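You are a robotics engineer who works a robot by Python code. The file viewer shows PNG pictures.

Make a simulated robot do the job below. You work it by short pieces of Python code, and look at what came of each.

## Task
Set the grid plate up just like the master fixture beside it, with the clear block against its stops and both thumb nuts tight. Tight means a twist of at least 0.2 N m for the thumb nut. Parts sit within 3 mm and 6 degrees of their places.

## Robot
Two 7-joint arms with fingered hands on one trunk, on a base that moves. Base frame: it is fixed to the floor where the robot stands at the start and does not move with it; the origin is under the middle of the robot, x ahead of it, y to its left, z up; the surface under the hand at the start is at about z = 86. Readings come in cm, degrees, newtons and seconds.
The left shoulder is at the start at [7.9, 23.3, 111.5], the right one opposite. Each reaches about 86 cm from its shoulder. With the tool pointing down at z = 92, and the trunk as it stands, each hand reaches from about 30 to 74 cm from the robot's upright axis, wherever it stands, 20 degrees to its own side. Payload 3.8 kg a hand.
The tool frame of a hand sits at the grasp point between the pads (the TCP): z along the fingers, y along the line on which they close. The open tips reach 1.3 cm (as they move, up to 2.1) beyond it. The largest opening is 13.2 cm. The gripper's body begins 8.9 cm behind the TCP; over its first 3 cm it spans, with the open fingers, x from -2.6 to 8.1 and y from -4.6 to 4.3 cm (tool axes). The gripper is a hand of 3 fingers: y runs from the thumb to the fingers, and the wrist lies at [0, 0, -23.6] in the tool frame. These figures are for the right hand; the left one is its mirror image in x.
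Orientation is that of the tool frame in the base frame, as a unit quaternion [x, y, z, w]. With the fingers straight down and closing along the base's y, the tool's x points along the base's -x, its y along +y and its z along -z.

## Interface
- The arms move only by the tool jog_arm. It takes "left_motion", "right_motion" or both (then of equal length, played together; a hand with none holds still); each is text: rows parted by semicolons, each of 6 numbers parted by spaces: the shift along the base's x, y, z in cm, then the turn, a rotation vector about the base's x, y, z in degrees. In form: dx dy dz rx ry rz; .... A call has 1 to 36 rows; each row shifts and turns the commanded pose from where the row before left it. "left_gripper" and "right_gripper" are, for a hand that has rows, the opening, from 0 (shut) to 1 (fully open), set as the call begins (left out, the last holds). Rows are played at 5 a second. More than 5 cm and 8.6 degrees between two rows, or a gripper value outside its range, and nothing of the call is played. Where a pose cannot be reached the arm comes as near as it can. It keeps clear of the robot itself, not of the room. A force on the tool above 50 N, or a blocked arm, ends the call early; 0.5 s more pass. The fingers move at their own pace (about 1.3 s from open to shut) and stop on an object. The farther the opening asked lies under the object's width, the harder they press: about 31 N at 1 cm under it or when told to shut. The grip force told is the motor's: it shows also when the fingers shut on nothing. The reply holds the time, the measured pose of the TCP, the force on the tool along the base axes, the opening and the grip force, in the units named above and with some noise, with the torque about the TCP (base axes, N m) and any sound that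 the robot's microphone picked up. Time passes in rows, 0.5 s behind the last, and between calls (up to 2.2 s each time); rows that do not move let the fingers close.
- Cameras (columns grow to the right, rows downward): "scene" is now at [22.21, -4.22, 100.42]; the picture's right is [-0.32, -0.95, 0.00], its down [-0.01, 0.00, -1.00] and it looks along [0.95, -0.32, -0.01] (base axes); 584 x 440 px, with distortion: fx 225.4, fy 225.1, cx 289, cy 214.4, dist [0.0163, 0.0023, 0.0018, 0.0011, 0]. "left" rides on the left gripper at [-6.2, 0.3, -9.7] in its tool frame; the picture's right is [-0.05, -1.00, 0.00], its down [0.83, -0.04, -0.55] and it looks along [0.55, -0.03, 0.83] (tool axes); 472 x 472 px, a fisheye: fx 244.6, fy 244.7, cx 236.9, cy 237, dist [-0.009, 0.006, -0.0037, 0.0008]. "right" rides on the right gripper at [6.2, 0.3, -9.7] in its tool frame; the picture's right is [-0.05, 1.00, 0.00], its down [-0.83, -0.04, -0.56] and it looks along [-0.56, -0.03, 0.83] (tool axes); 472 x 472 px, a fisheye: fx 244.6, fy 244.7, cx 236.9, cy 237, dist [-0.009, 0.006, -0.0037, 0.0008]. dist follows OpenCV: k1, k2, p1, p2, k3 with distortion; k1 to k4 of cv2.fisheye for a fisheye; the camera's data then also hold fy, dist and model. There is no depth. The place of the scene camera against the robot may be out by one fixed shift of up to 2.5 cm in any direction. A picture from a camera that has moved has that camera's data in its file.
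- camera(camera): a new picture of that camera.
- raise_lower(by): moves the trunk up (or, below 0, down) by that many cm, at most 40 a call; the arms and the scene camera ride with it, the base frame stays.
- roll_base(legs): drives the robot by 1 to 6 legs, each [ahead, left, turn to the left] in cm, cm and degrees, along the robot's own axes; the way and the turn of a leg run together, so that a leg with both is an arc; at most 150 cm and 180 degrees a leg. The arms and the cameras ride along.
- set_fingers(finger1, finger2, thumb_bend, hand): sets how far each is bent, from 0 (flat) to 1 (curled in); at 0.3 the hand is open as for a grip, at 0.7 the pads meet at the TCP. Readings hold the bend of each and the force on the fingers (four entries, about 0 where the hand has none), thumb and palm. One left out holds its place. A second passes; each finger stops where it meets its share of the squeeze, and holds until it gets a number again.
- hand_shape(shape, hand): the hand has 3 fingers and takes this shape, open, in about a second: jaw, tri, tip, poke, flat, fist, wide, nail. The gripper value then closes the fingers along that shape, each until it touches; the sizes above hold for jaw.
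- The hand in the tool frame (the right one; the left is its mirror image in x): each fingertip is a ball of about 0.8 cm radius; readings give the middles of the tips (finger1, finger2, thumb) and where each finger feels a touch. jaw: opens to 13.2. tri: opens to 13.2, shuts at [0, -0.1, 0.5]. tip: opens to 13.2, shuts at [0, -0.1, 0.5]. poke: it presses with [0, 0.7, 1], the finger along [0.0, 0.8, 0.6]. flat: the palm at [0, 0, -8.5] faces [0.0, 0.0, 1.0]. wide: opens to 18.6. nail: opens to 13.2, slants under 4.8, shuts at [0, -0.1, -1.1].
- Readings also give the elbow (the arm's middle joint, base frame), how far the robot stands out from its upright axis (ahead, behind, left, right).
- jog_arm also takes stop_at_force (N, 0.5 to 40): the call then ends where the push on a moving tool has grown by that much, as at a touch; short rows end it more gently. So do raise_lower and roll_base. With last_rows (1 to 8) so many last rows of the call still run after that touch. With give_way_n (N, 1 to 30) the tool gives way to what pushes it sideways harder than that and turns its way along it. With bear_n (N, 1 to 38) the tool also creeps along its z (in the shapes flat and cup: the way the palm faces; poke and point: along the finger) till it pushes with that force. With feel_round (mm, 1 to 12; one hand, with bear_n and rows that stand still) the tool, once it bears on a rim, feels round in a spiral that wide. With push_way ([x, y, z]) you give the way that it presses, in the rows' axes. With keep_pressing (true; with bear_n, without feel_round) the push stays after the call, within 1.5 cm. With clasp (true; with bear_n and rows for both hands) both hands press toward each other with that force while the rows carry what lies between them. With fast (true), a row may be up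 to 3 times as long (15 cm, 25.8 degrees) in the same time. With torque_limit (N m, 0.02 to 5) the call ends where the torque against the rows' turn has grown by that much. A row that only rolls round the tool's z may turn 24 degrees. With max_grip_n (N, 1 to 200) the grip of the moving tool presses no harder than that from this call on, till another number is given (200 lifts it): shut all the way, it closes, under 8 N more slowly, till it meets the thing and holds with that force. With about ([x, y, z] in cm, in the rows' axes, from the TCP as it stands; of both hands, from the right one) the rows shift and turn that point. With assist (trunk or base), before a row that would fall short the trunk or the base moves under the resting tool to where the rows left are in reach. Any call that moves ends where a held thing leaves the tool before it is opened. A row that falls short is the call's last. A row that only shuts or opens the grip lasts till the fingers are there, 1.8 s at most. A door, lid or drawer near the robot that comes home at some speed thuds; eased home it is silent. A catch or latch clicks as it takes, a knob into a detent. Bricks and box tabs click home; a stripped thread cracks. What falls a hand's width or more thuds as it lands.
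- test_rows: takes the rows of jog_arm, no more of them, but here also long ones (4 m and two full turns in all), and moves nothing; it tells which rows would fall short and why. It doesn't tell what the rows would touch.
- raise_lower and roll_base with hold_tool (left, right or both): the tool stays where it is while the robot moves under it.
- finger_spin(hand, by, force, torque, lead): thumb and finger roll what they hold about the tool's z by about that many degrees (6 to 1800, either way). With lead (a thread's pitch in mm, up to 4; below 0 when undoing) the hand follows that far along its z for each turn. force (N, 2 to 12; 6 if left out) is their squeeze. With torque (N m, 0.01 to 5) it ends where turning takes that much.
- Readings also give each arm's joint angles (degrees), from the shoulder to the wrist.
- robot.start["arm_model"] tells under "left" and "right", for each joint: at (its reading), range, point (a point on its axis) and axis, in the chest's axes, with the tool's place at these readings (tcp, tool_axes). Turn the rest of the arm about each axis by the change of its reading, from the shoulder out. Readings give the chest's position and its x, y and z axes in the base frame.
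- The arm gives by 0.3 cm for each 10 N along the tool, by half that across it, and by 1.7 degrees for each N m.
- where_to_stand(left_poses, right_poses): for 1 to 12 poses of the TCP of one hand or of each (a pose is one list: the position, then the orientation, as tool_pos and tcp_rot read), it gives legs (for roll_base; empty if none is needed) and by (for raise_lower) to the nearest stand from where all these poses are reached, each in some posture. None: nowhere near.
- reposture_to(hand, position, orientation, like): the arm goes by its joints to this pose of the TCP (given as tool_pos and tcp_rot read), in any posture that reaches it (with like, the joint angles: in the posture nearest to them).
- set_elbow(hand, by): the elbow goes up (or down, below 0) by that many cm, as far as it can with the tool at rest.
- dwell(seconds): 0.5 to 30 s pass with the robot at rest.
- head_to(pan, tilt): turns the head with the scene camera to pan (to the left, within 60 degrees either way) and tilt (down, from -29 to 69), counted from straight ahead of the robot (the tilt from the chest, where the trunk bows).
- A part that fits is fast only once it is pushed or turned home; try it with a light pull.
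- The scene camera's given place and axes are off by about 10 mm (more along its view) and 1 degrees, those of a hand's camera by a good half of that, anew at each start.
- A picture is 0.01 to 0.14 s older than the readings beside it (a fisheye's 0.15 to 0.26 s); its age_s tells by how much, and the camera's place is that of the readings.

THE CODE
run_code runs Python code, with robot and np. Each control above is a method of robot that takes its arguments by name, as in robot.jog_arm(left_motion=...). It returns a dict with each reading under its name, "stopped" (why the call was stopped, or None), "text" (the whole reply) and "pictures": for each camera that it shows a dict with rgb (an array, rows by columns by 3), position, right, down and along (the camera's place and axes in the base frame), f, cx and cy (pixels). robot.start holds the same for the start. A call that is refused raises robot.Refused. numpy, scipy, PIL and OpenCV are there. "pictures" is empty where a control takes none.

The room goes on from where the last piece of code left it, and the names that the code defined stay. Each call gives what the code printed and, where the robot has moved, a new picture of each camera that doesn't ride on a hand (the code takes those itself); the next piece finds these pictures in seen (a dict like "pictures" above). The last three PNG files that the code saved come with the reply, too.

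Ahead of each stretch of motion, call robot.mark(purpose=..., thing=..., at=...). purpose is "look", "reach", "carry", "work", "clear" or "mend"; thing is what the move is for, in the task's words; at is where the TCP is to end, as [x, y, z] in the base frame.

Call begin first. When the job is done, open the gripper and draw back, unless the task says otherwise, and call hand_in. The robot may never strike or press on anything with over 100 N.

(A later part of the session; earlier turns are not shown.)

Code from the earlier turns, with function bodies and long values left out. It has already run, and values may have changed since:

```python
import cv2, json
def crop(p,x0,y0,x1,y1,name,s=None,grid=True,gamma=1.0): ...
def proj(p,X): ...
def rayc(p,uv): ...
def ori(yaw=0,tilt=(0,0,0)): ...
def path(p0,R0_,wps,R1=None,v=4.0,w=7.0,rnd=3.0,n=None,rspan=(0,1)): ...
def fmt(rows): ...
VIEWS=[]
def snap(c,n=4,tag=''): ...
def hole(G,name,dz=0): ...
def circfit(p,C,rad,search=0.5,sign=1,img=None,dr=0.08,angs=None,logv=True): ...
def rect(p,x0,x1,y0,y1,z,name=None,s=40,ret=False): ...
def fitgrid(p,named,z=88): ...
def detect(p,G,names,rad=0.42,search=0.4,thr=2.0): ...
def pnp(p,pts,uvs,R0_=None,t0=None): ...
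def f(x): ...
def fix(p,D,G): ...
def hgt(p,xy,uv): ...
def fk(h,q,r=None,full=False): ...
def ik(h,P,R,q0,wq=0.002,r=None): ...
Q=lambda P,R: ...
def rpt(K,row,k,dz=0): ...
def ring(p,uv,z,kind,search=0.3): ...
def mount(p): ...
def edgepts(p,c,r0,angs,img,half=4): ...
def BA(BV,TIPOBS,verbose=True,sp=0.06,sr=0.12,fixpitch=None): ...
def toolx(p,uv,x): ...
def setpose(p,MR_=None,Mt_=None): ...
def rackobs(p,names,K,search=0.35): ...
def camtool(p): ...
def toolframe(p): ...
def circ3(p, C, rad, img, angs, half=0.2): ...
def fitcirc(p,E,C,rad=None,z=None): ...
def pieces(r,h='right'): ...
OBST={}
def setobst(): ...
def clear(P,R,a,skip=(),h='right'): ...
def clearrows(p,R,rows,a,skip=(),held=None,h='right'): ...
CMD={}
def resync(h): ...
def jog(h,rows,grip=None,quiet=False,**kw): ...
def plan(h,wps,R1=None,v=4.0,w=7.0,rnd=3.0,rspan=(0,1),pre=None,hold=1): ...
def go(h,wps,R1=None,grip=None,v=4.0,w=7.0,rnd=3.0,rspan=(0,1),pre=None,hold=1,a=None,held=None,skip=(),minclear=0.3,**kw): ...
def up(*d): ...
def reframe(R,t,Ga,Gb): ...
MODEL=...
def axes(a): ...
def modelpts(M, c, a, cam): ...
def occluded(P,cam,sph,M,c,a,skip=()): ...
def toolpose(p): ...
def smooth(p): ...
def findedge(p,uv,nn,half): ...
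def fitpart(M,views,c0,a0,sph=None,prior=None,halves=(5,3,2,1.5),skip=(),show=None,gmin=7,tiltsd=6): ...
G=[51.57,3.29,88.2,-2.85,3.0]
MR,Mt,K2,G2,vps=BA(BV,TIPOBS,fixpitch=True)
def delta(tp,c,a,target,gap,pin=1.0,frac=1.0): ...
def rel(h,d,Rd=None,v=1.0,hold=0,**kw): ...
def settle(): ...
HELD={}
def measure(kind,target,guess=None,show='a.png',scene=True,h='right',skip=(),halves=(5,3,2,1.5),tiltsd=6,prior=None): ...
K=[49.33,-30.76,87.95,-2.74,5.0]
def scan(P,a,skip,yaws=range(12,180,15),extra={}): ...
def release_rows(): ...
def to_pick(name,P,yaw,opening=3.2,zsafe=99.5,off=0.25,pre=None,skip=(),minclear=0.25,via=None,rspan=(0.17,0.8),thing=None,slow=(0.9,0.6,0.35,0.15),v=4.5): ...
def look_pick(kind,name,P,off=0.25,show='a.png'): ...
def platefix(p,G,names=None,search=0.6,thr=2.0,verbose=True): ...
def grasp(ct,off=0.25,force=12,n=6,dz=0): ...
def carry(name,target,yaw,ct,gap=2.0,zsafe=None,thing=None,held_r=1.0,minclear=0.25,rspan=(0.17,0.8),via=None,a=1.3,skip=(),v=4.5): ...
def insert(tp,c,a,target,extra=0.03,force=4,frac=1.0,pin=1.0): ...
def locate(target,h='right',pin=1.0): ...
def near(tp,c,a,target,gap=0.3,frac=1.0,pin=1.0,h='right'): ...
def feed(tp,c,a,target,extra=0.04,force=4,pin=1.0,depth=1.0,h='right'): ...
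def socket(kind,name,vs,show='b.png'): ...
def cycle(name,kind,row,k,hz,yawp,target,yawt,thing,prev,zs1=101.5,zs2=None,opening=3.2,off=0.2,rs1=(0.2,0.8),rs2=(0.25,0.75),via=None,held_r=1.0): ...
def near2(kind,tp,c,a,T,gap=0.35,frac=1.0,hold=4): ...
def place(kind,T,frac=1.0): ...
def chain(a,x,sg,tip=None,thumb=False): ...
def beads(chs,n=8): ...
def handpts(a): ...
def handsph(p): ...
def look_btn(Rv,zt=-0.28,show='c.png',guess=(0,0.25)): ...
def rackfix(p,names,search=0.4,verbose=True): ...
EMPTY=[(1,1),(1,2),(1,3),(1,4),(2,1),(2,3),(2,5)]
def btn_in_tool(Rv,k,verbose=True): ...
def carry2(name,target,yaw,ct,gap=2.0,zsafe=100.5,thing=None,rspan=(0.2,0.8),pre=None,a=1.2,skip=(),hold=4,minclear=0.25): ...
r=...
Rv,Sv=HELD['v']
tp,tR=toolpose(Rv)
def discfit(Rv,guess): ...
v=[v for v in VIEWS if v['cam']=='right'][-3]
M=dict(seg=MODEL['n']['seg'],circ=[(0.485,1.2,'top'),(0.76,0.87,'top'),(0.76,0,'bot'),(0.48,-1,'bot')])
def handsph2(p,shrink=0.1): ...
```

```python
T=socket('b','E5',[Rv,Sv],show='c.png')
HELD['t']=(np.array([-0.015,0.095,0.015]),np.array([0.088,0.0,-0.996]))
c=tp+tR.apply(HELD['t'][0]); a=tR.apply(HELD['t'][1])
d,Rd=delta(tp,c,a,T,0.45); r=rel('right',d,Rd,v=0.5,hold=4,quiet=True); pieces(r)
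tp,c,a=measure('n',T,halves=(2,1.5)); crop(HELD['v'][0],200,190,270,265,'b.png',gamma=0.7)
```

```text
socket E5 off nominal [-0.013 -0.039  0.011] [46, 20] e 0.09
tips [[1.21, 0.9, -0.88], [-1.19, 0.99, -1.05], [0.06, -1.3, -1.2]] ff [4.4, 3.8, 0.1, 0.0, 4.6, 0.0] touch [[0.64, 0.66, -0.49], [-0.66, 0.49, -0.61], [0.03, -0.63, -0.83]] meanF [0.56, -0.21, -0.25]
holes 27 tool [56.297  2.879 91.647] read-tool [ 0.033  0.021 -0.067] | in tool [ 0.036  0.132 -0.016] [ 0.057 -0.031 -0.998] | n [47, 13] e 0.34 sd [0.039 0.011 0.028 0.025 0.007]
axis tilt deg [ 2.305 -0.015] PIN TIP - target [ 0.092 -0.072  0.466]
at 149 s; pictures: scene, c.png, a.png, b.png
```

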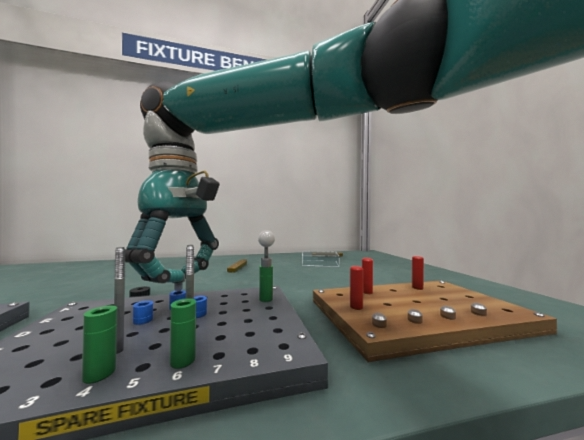

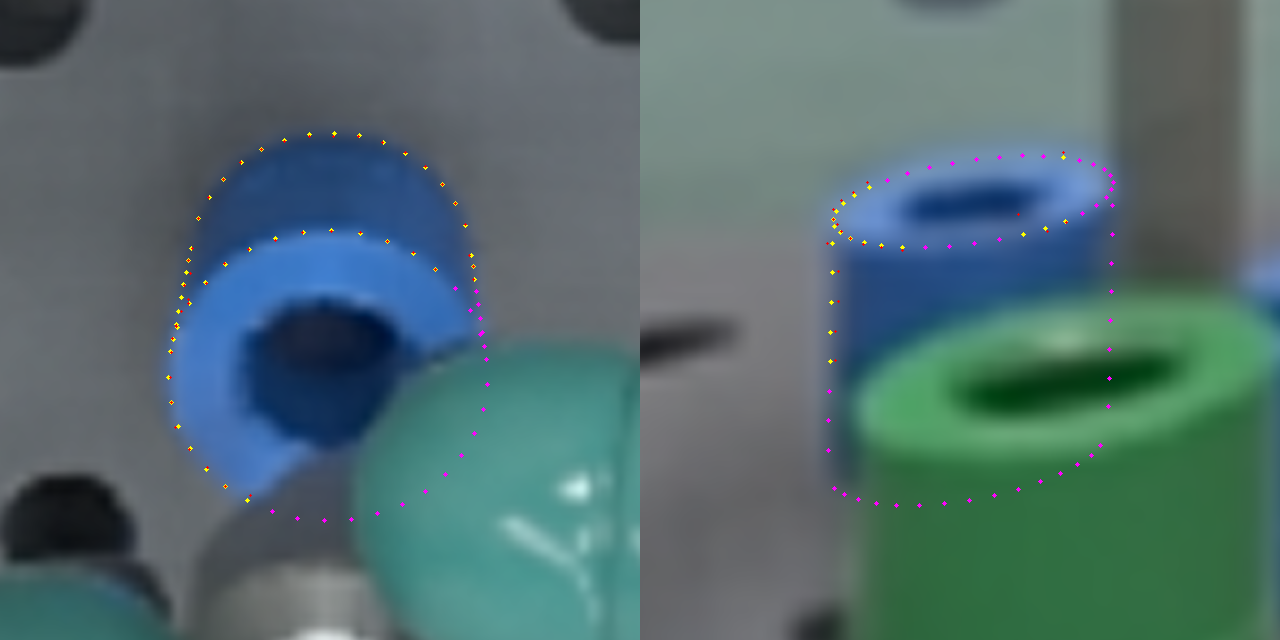

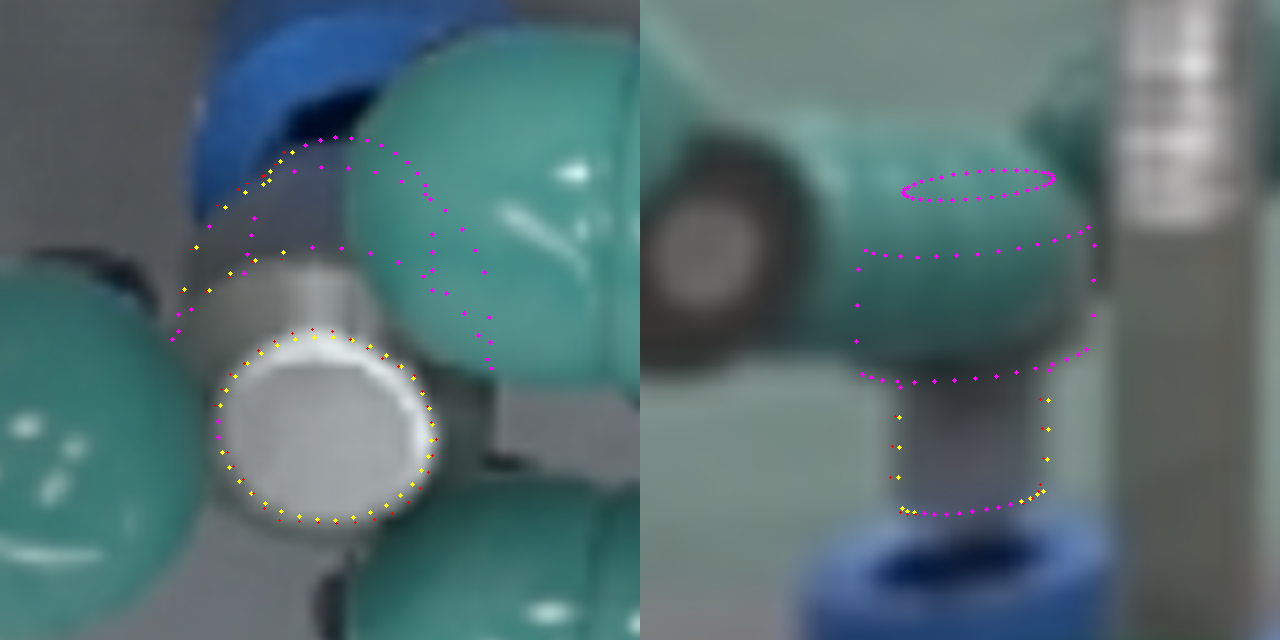

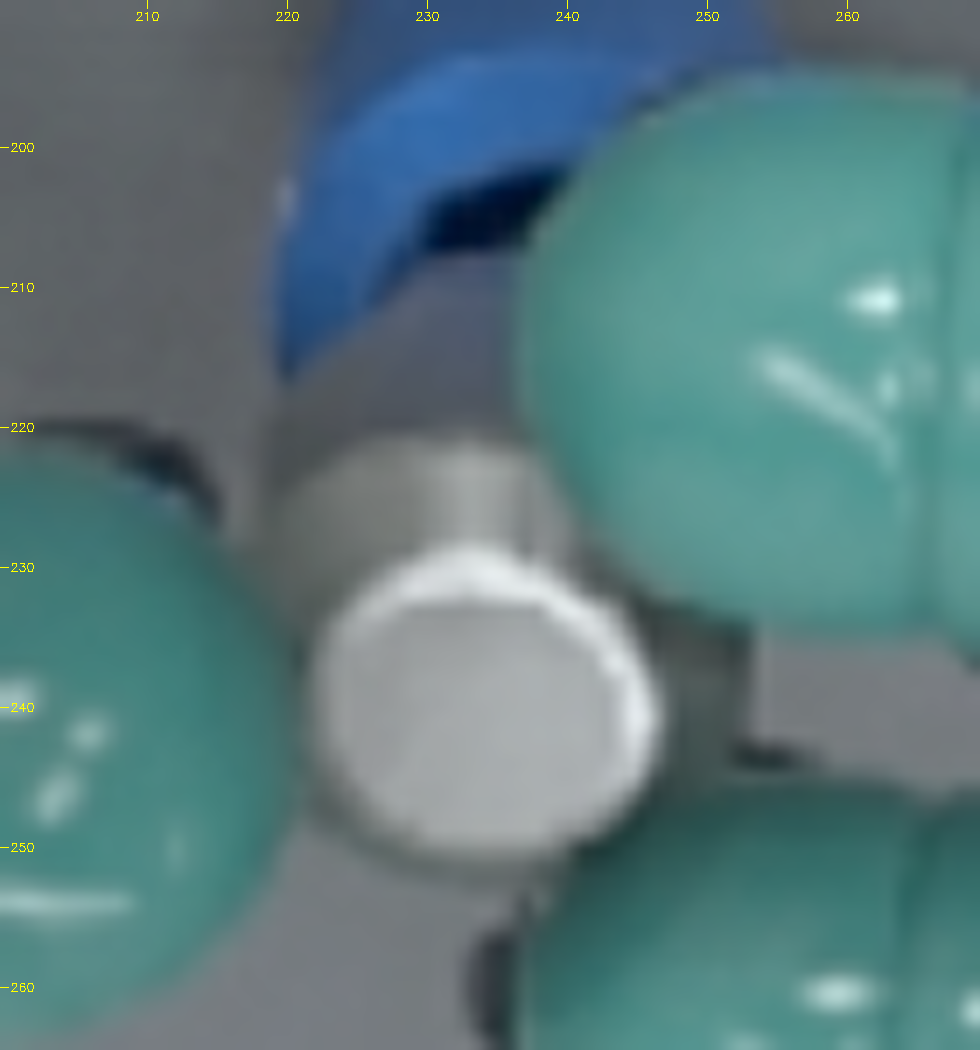

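```python
Rv,Sv=HELD['v']; tp,tR=toolpose(Rv)
Mp=dict(seg=[(0.48,0,0.9)],circ=[(0.48,0,'bot')])
def pinfit(vs,tip,a,skip=(),show='a.png',lo=-70,hi=70):
    Mp=dict(seg=[(0.48,0,0.9)],circ=[(0.48,0,'bot')]); W,Rr=handsph(vs[0]); 
    body=np.array([tip+a*(1.05+z)+0.3*np.array([np.cos(t),np.sin(t),0]) for z in(0.45,0.8) for t in np.linspace(0,6.28,12)])
    sph=(np.r_[W,body],np.r_[Rr-0.1,np.full(len(body),0.43)])
    c,a2,sd,n,e=fitpart(Mp,vs,tip,a,sph,show=show,halves=(2.5,1.8,1.3),tiltsd=0.3,gmin=4,skip=skip); print('n',n,'e %.2f'%e,'sd',sd[:3]); return c
c0=tp+tR.apply([-0.015,0.095,0.015]); a0=tR.apply([0.088,0,-0.996]); print('by first fit',c0-a0-T)
tip=pinfit([Rv,Sv],c0-a0,a0,skip=['E5']); print(tip-T)
```

```text
by first fit [ 0.196 -0.07   0.43 ]
n [6, 14] e 0.19 sd [0.042 0.011 0.031]
[ 0.105 -0.071  0.431]
at 149 s; pictures: a.png
```

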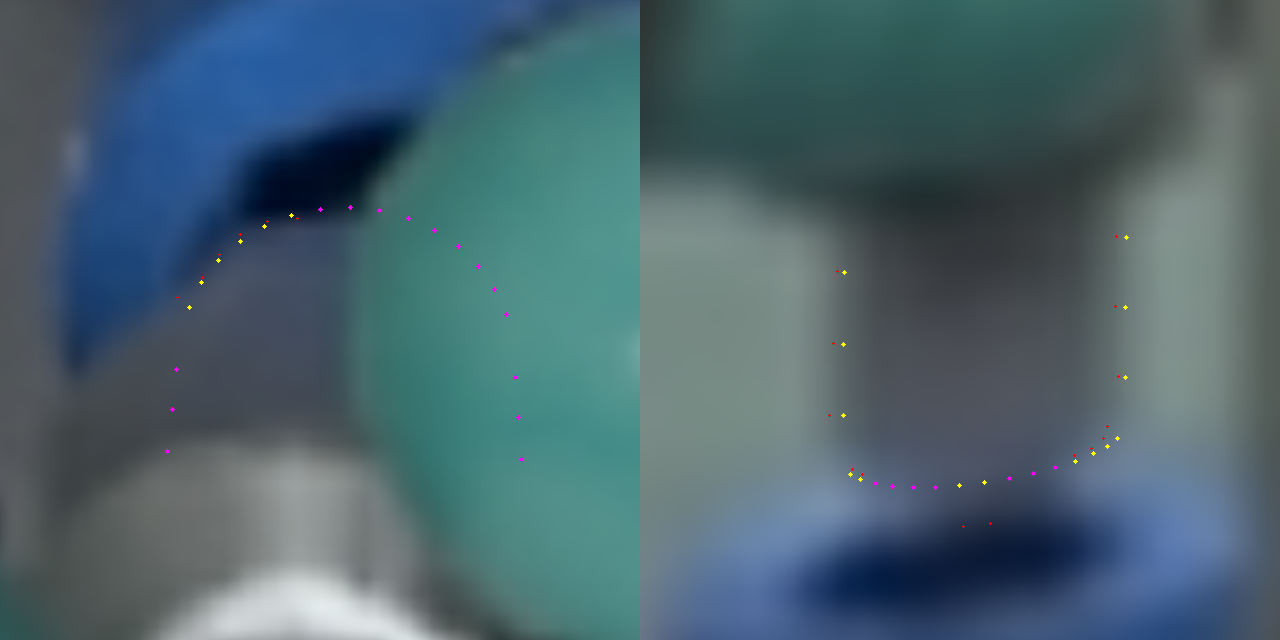

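```python
tip=T+[0.14,-0.045,0.42]; a=tR.apply([0.075,-0.015,-0.997]); c=tip+a
HELD['t']=(tR.inv().apply(c-tp),tR.inv().apply(a))
print(feed(tp,c,a,T,force=2.5)); locate(T)
crop(HELD['v'][0],150,170,330,300,'a.png',s=5); Sv=snap('scene',5); crop(Sv,140,260,220,325,'b.png',s=11)
```

```text
t 151.3 stopped: None | pos [56.26  2.64 90.24] z [-0.061 -0.06  -0.996] y [-0.669  0.743 -0.004] | F [0.1, 0.6, 1.2] T [-0.02, -0.02, 0.01] | w 0.55 g 5.5 | J [121.4, 25.6, -84.9, 59.9, -76.7, 90.6, 107.4]
   >> right joints allow a turn about the tool's z of: [70.0, -280.0]
tips [[1.21, 0.9, -0.88], [-1.19, 0.99, -1.05], [0.06, -1.3, -1.2]] ff [4.3, 5.1, 0.2, 0.0, 4.3, 0.1] touch [[0.72, 0.59, -0.53], [-0.71, 0.5, -0.54], [0.0, -0.64, -0.93]] meanF [0.68, 0.7, 1.0]
sank 1.34 of 1.42
True
holes 26 tool [56.114  2.846 90.293] tilt [ 0.861 -0.054] PIN TIP - target [-0.041 -0.078 -0.934]
at 151 s; pictures: scene, a.png, b.png
```

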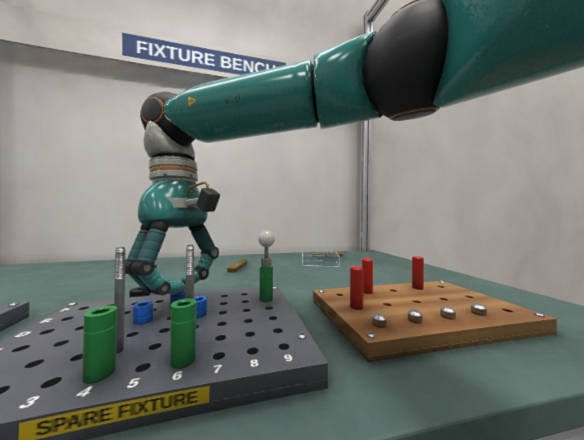

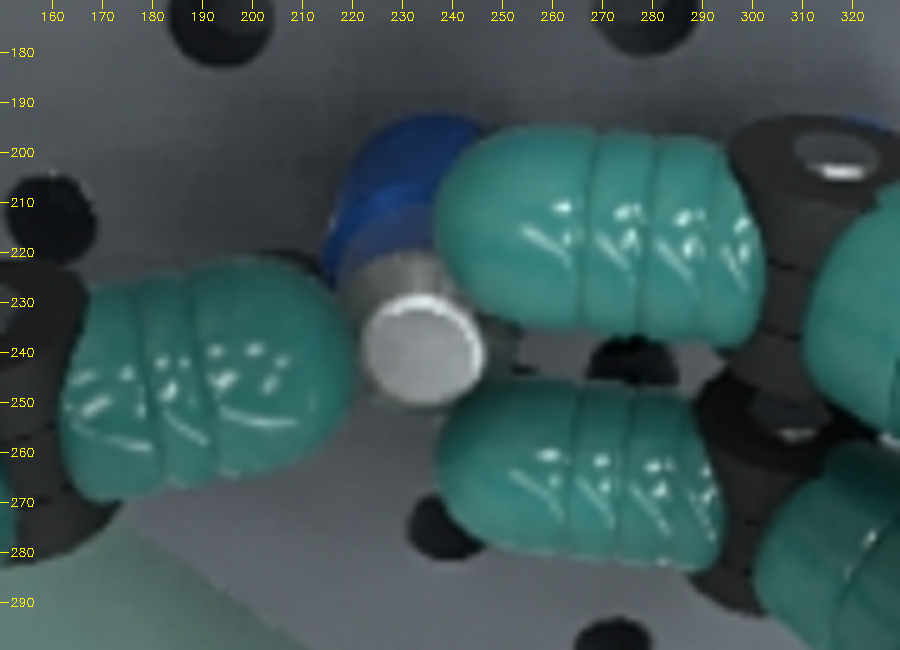

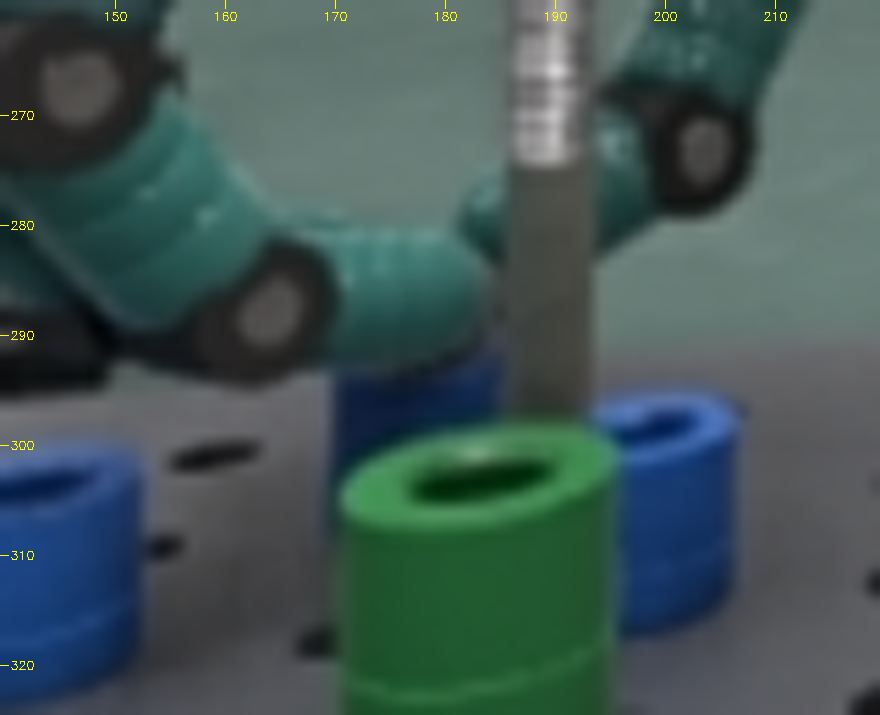

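```python
OBST['E5']=(hole(G,'E5'),1.0,G[2]+3.2); EMPTY.append((0,1))
def to_btn(k,yaw,prev,zsafe=100.3,rspan=(0.2,0.8),pre=None):
    r=to_pick('n%d'%k,rpt(K,0,k,-0.05),yaw,opening=2.4,off=0.17,skip=[prev],thing='rest button',zsafe=zsafe,rspan=rspan,pre=up(0.03,0,0.05,0.4,0.9) if pre is None else pre,via=[(48,-15,zsafe)])
    if not r: return None
    pieces(r); Rv=snap('right',5); crop(Rv,130,150,350,310,'c.png',s=4); return btn_in_tool(Rv,k)
def grasp_btn(k,ct,force=6):
    R=CMD['right'][1]; want=np.array([0.0,0.17,-0.19]); d=R.apply(ct-want)
    if abs(ct[0]-want[0])>0.08 or np.linalg.norm(d)>0.25:
        jog('right',np.r_[[np.r_[d/2,0,0,0]]*2,np.zeros((3,6))],quiet=True); ct=btn_in_tool(snap('right',5),k); d=R.apply(ct-want)*0.7
    r=jog('right',np.r_[[np.r_[d,0,0,0]],np.zeros((7,6))],grip=0,max_grip_n=force); pieces(r)
    Rv=snap('right',5); crop(Rv,130,150,350,310,'b.png',s=4)
    ff=r['right_finger forces']; return min(ff[0],ff[1],ff[4])>1.2,r
ct=to_btn(2,50,'E5')
if ct is not None and np.abs(ct-[0,0.17,-0.05]).max()<0.4: ok,r=grasp_btn(2,ct); print(ok)
```

```text
rows 27 clear (0.9, 'D4', 0) every row is in reach
t 157.7 stopped: None | pos [ 44.24 -35.79  87.64] z [-0.001  0.006 -1.   ] y [-0.761  0.649  0.005] | F [0.9, 0.2, 0.1] T [0.01, -0.02, -0.02] | w 2.45 g 0.1 | J [104.9, 96.8, -86.0, 115.1, -80.7, 76.4, 81.0]
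   >> right joints allow a turn about the tool's z of: [90.0, -250.0]
tips [[1.13, 2.03, -1.06], [-1.2, 2.03, -1.16], [0.05, -2.07, -1.19]] ff [0.0, 0.0, 0.0, 0.0, 0.4, 0.0] touch [None, None, [0.01, -2.14, -0.27]] meanF [0.64, -0.19, 0.43]
rack holes 7 rms 0.06533533844980212 tool [ 44.198 -35.752  87.714] read [ 44.24 -35.79  87.64]
button in tool [-0.113  0.246 -0.234] radius 0.494 off nominal [-0.012  0.007  0.   ] px [238.157 247.555]
rack holes 7 rms 0.061325908263915145 tool [ 44.208 -35.653  87.71 ] read [ 44.19 -35.59  87.71]
button in tool [-0.021  0.207 -0.239] radius 0.477 off nominal [-0.032  0.012  0.   ] px [237.107 245.782]
t 161.2 stopped: None | pos [ 44.19 -35.53  87.85] z [-0.003  0.007 -1.   ] y [-0.761  0.649  0.007] | F [-1.3, 0.6, 0.2] T [0.0, 0.02, -0.02] | w 0.67 g 5.6 | J [105.0, 96.6, -85.8, 115.1, -80.6, 76.6, 81.3]
   >> right joints allow a turn about the tool's z of: [90.0, -250.0]
tips [[1.26, 1.12, -1.01], [-1.26, 1.01, -1.11], [0.01, -1.47, -1.18]] ff [3.3, 2.6, 0.0, 0.1, 3.6, 0.0] touch [[0.72, 0.61, -0.55], [-0.65, 0.51, -0.75], [-0.04, -0.71, -1.01]] meanF [-0.85, 0.38, 0.12]
True
at 161 s; pictures: scene, c.png, b.png
```

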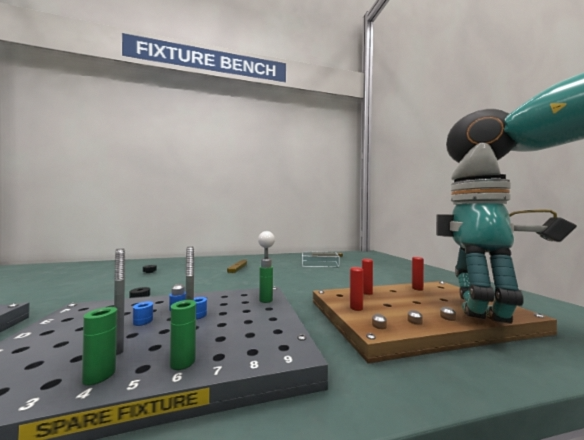

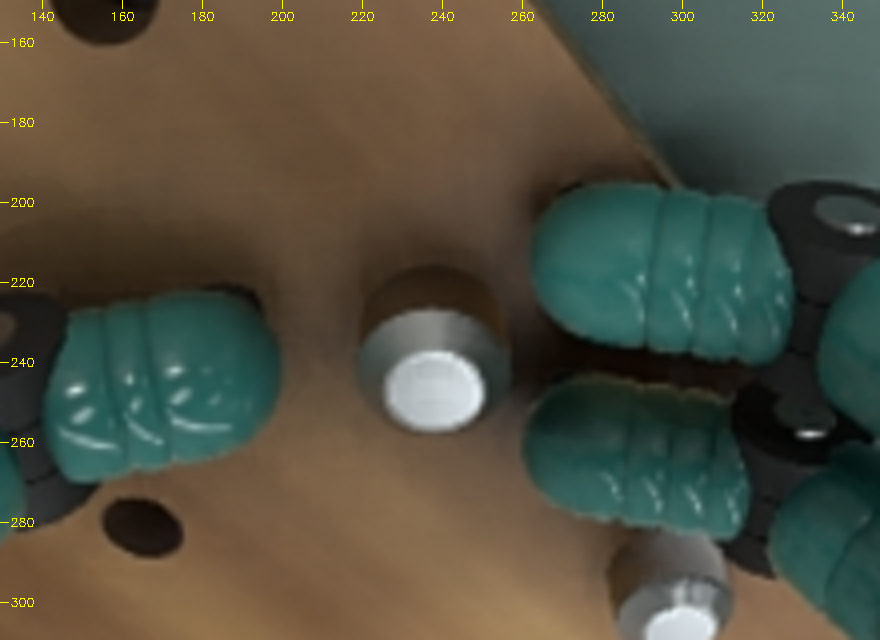

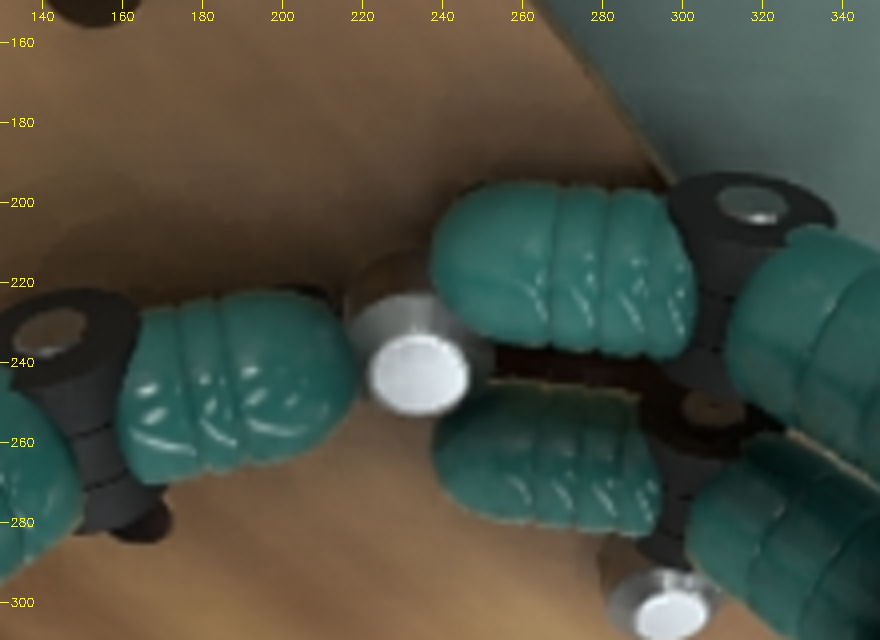

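```python
HELD['t']=(np.array([0.02,0.08,-0.08]),np.array([0.03,0,-1.]))
r=carry2('n2',hole(G,'D6',2),42,HELD['t'][0],thing='rest button onto the blue standoff at D6',zsafe=101,hold=5); EMPTY.append((0,2))
if r:
    tp,c,a=measure('n',hole(G,'D6',2),halves=(4,3,2,1.5)); crop(HELD['v'][0],200,185,270,265,'b.png',gamma=0.7,s=10)
    T=socket('b','D6',HELD['v'],show='c.png')
```

```text
rows 23 clear (1.13, 'n3', 0) every row is in reach
t 165.9 stopped: None | pos [53.05  0.32 92.88] z [ 0.003  0.008 -1.   ] y [-0.67   0.742  0.003] | F [-0.9, 0.9, -0.1] T [-0.02, 0.01, 0.01] | w 0.64 g 6.2 | J [121.5, 37.8, -82.1, 81.2, -77.9, 86.8, 117.2]
   >> right joints allow a turn about the tool's z of: [80.0, -290.0]
tips [[1.27, 1.02, -1.14], [-1.26, 1.01, -1.11], [0.01, -1.47, -1.18]] ff [3.5, 2.6, 0.0, 0.1, 4.0, 0.0] touch [[0.73, 0.36, -0.63], [-0.72, 0.52, -0.64], [0.09, -0.75, -1.09]] meanF [0.01, 0.09, -0.16]
holes 25 tool [52.922  0.375 92.949] read-tool [ 0.128 -0.055 -0.069] | in tool [ 0.124  0.008 -0.201] [ 0.006  0.051 -0.999] | n [54, 17] e 0.36 sd [0.017 0.01  0.021 0.01  0.007]
axis tilt deg [-2.177  1.552] PIN TIP - target [-0.057  0.051  1.95 ]
socket D6 off nominal [ 0.046 -0.032  0.02 ] [50, 28] e 0.17
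at 166 s; pictures: scene, a.png, b.png, c.png
```

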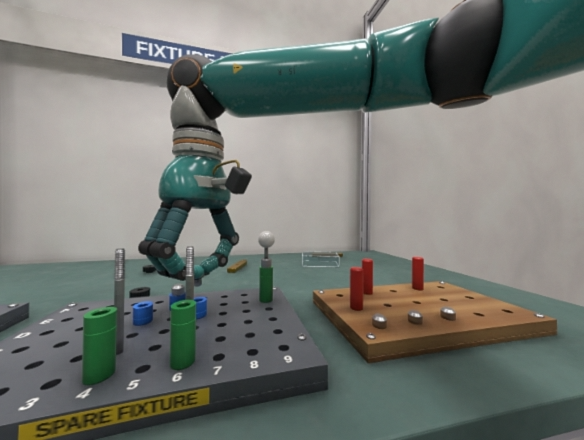

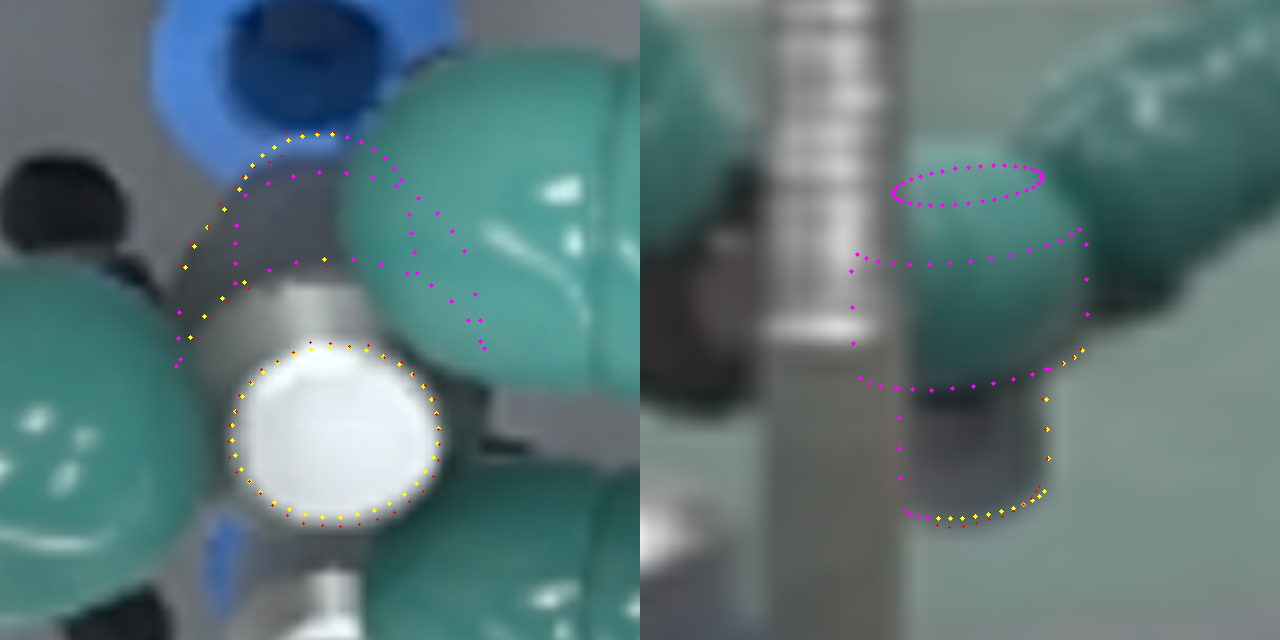

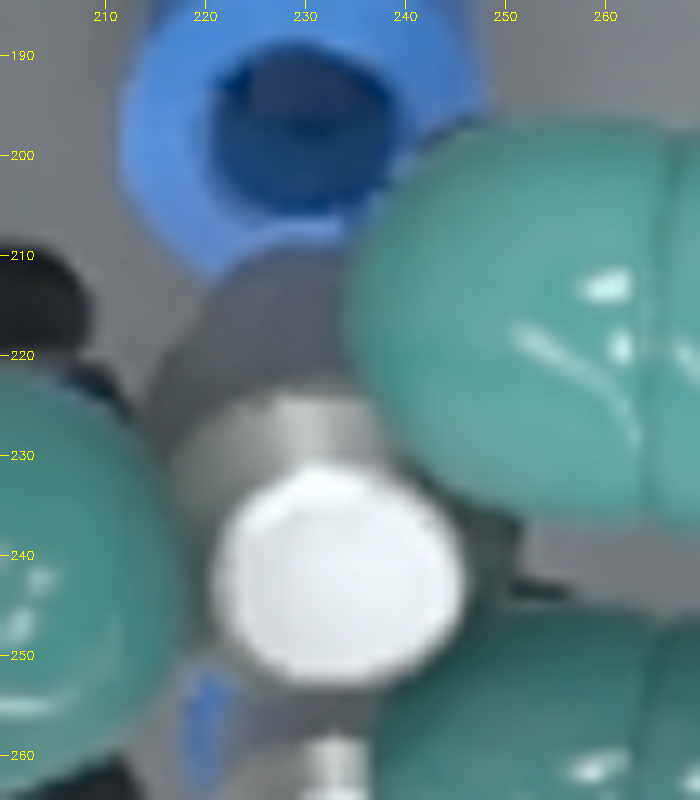

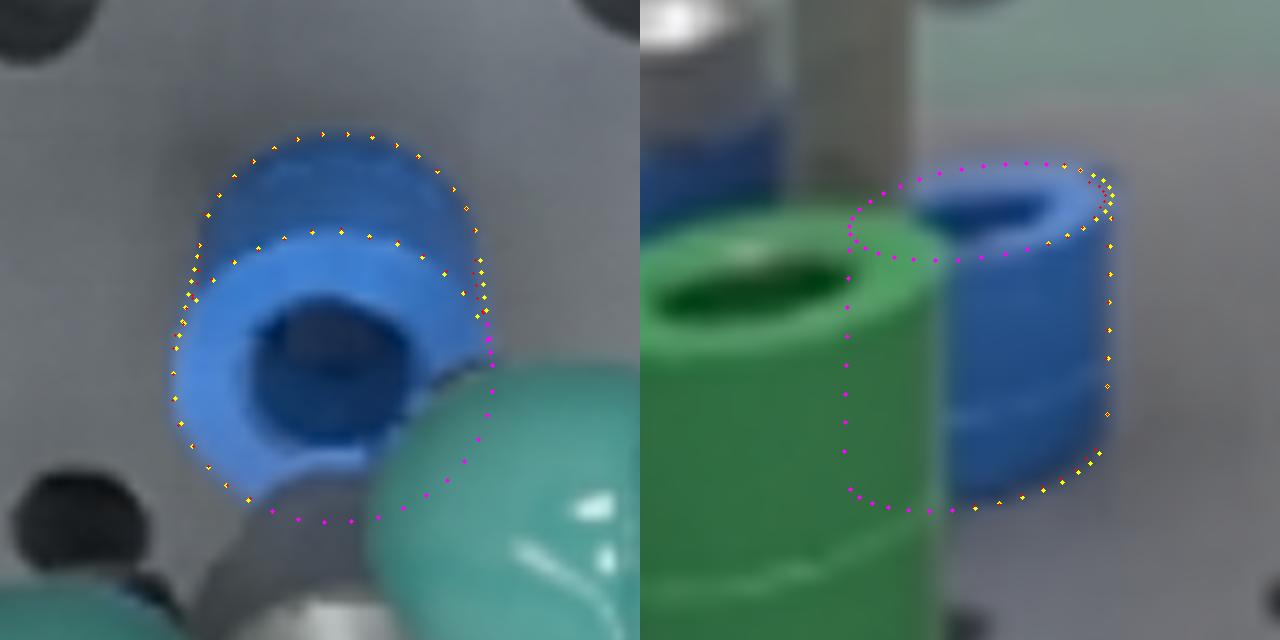

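```python
MODEL['n']=dict(seg=[(0.48,-0.93,0),(0.76,0,0.87)],circ=[(0.495,1.2,'top'),(0.76,0,'bot'),(0.47,-0.97,'bot')],H=1.2)
Rv,Sv=HELD['v']; tp,tR=toolpose(Rv)
top=HELD['t'][0]+1.2*HELD['t'][1]; top=Mt+(top-Mt)*1.01
for ax,ay in((0.04,0.03),(0.07,0.03)):
    a0=np.array([ax,ay,-1]); c0=top-1.2*a0
    c,a,sd,n,e=fitpart(MODEL['n'],[Rv,Sv],tp+tR.apply(c0),tR.apply(a0),handsph2(Rv,0.06),show='a.png',halves=(1.5,1.5,1.2),tiltsd=6,gmin=5)
    print(tR.inv().apply(c-tp),tR.inv().apply(a),n,'%.2f'%e,sd,'tip',c-a-T)
```

```text
[ 0.023 -0.055 -0.126] [ 0.037  0.097 -0.995] [52, 20] 0.20 [0.013 0.007 0.019 0.006 0.005] tip [0.069 0.09  1.879]
[ 0.022 -0.051 -0.122] [ 0.037  0.092 -0.995] [50, 20] 0.20 [0.013 0.007 0.018 0.006 0.005] tip [0.064 0.097 1.875]
at 166 s; pictures: a.png
```

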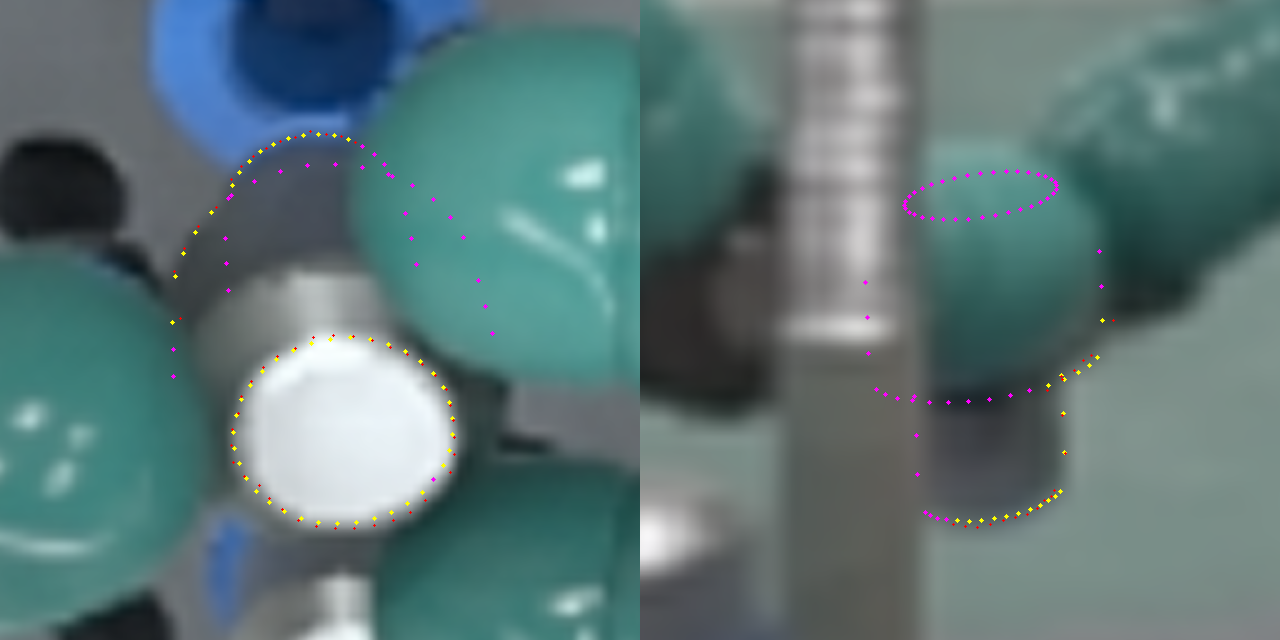

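```python
HELD['t']=(tR.inv().apply(c-tp),tR.inv().apply(a))
def near_btn(tp,c,a,T,gap=0.4,frac=0.85):
    d,Rd=delta(tp,c,a,T,gap,1.0,frac); p,R=CMD['right']; rows=plan('right',[p+d],Rd*R,v=0.6,w=3,hold=4)
    print('clear',clearrows(p,R,np.r_[rows,up(-1.4)],1.2,[n for n in OBST if np.hypot(*(OBST[n][0]-T)[:2])<0.5]))
    r=jog('right',rows,quiet=True); pieces(r); return locate(T)
tp,c,a=near_btn(tp,c,a,T)
e=c-a-T
if np.hypot(*e[:2])<0.22 and e[2]>0.1:
    print(feed(tp,c,a,T,force=2.5)); locate(T); crop(HELD['v'][0],150,170,330,300,'a.png',s=5)
```

```text
clear (1.34, 'E5', 9)
tips [[1.27, 1.02, -1.14], [-1.26, 1.01, -1.11], [0.01, -1.47, -1.18]] ff [3.2, 2.9, 0.0, 0.0, 4.1, 0.1] touch [[0.6, 0.45, -0.59], [-0.75, 0.51, -0.57], [-0.02, -0.75, -1.18]] meanF [0.15, 0.15, -0.29]
holes 26 tool [52.996  0.089 91.598] tilt [-0.706  0.376] PIN TIP - target [ 0.07  -0.162  0.516]
t 170.2 stopped: None | pos [52.97  0.16 90.08] z [-0.075  0.038 -0.997] y [-0.668  0.74   0.078] | F [0.4, 0.1, 2.2] T [0.0, -0.02, 0.0] | w 0.66 g 4.1 | J [117.8, 37.0, -81.9, 78.0, -76.3, 85.7, 113.6]
   >> right joints allow a turn about the tool's z of: [60.0, -280.0]
tips [[1.18, 0.99, -1.17], [-1.26, 1.01, -1.11], [0.01, -1.47, -1.18]] ff [2.5, 3.3, 0.0, 0.0, 3.8, 0.1] touch [[0.65, 0.55, -0.64], [-0.7, 0.44, -0.68], [0.07, -0.73, -1.05]] meanF [-0.16, -0.18, 1.62]
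sank 1.42 of 1.52
True
holes 23 tool [52.92   0.2   90.087] tilt [-0.773  0.364] PIN TIP - target [-0.005 -0.051 -0.995]
at 170 s; pictures: scene, a.png
```

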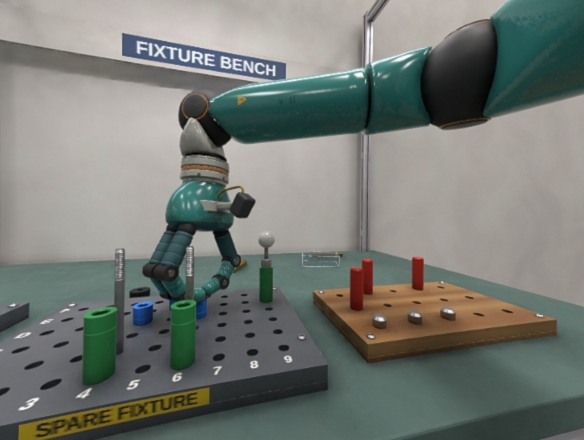

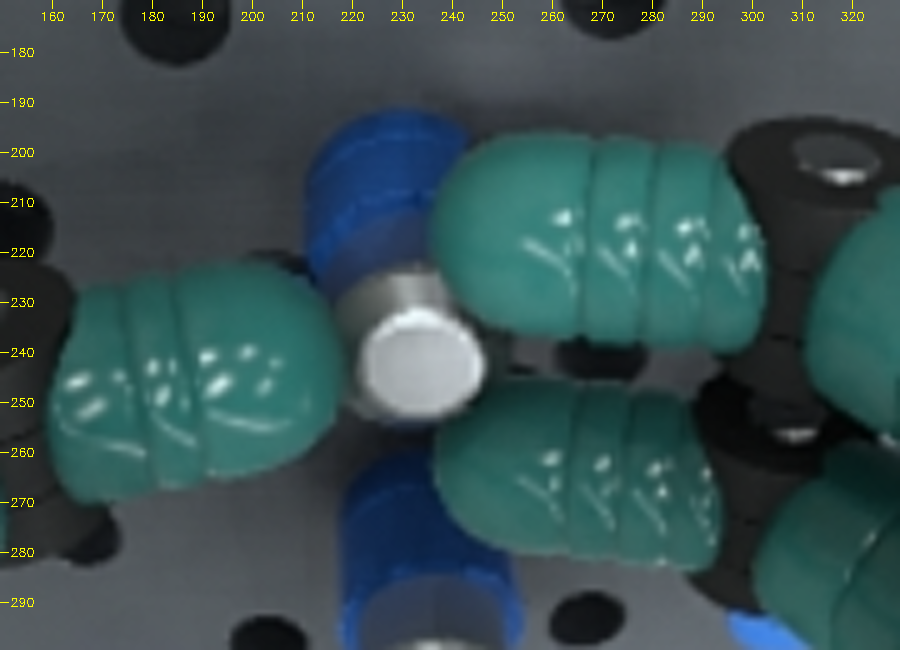

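```python
OBST['D6']=(hole(G,'D6'),1.0,G[2]+3.2)
def fit_btn(T,starts=((0.02,0.0),(0.04,0.06),(0.08,0.03))):
    Rv=snap('right',5); Sv=snap('scene',6); platefix(Rv,G,verbose=False); platefix(Sv,G,verbose=False,search=0.3); tp,tR=toolpose(Rv); HELD['v']=[Rv,Sv]
    (u,v),*_=discfit(Rv,np.array([0.05,0.08,-1.33])); vv=rayc(Rv,[(u,v)])[0]@MR.T; top=Mt+vv*(-1.3-Mt[2])/vv[2]
    res=[]
    for i,(ax,ay) in enumerate(starts):
        a0=np.array([ax,ay,-1]); c0=top-1.2*a0
        c,a,sd,n,e=fitpart(MODEL['n'],[Rv,Sv],tp+tR.apply(c0),tR.apply(a0),handsph2(Rv,0.06),show='f%d.png'%i,halves=(2,1.5,1.5,1.2),tiltsd=6,gmin=5)
        print(i,tR.inv().apply(c-tp),tR.inv().apply(a),n,'%.2f'%e,'tip',c-a-T); res.append((tp,c,a))
    return res
def btn_to(k,yawp,prev,target,kind,yawt,zs=101,zs1=100.3,rs1=(0.2,0.8)):
    ct=to_btn(k,yawp,prev,zsafe=zs1,rspan=rs1)
    if ct is None or np.abs(ct-[0,0.17,-0.05]).max()>0.45: return None
    ok,r=grasp_btn(k,ct)
    if not ok: return None
    HELD['t']=(np.array([0.02,0.03,-0.1]),np.array([0.03,0.03,-1.]))
    T0=hole(G,target,MODEL[kind]['H'])
    r=carry2('n%d'%k,T0,yawt,HELD['t'][0],thing='rest button onto the standoff at '+target,zsafe=zs,hold=5); EMPTY.append((0,k))
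    if not r: return None
    res=fit_btn(T0); T=socket(kind,target,HELD['v'],show=None); return res,T
out=btn_to(3,50,'D6','A4','g',44)
```

```text
rows 25 clear (1.16, 'n4', 21) every row is in reach
t 176.2 stopped: None | pos [ 44.52 -30.75  87.79] z [-0.003  0.003 -1.   ] y [-0.763  0.647  0.004] | F [0.0, 0.1, -0.1] T [0.03, 0.02, 0.01] | w 2.4 g 0.1 | J [105.3, 90.5, -83.7, 117.2, -81.8, 77.9, 89.7]
   >> right joints allow a turn about the tool's z of: [80.0, -260.0]
tips [[1.2, 2.0, -1.09], [-1.21, 1.95, -1.07], [0.01, -2.09, -1.17]] ff [0.0, 0.0, 0.0, 0.0, 0.0, 0.0] touch None meanF [0.01, -0.45, 0.15]
rack holes 8 rms 0.061825897909962915 tool [ 44.474 -30.785  87.782] read [ 44.52 -30.75  87.79]
button in tool [-0.099  0.306 -0.166] radius 0.478 off nominal [-0.029  0.009  0.   ] px [239.702 246.145]
rack holes 8 rms 0.10405260946622566 tool [ 44.422 -30.666  87.782] read [ 44.41 -30.65  87.81]
button in tool [-0.038  0.186 -0.167] radius 0.483 off nominal [-0.03   0.004  0.   ] px [236.605 245.004]
t 179.9 stopped: None | pos [ 44.55 -30.82  87.89] z [-0.003  0.003 -1.   ] y [-0.763  0.647  0.004] | F [-1.7, 0.9, 0.1] T [-0.02, -0.04, 0.01] | w 0.77 g 5.4 | J [105.3, 90.4, -83.6, 117.3, -81.8, 78.0, 89.9]
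   >> right joints allow a turn about the tool's z of: [80.0, -260.0]
tips [[1.14, 1.06, -1.06], [-1.21, 1.08, -1.12], [-0.02, -1.33, -1.23]] ff [2.8, 1.8, 0.1, 0.1, 1.8, 0.0] touch [[0.74, 0.62, -0.6], [-0.72, 0.64, -0.72], [0.08, -0.58, -1.1]] meanF [-1.1, 0.7, -0.05]
rows 22 clear (0.7, 'studB4', 16) every row is in reach
t 184.4 stopped: None | pos [44.23  6.55 96.12] z [-0.003  0.003 -1.   ] y [-0.697  0.717  0.004] | F [0.1, 0.0, 0.1] T [-0.01, -0.02, 0.04] | w 0.64 g 4.2 | J [126.7, 32.5, -79.8, 91.0, -74.3, 87.3, 131.4]
   >> right joints allow a turn about the tool's z of: [40.0, -300.0]
tips [[1.23, 1.01, -1.1], [-1.16, 0.98, -1.1], [-0.02, -1.33, -1.23]] ff [2.2, 2.0, 0.1, 0.1, 3.5, 0.0] touch [[0.64, 0.49, -0.71], [-0.68, 0.66, -0.74], [-0.01, -0.56, -1.2]] meanF [-0.15, 0.11, -0.42]
0 [-0.036 -0.011 -0.142] [ 0.043  0.091 -0.995] [46, 37] 0.20 tip [ 0.032 -0.035  2.124]
1 [-0.039 -0.012 -0.141] [ 0.045  0.092 -0.995] [46, 38] 0.20 tip [ 0.037 -0.034  2.123]
2 [-0.038 -0.011 -0.142] [ 0.043  0.093 -0.995] [46, 38] 0.20 tip [ 0.035 -0.036  2.123]
socket A4 off nominal [-0.036 -0.009  0.044] [68, 83] e 0.23
at 184 s; pictures: scene, f0.png, f1.png, f2.png
```

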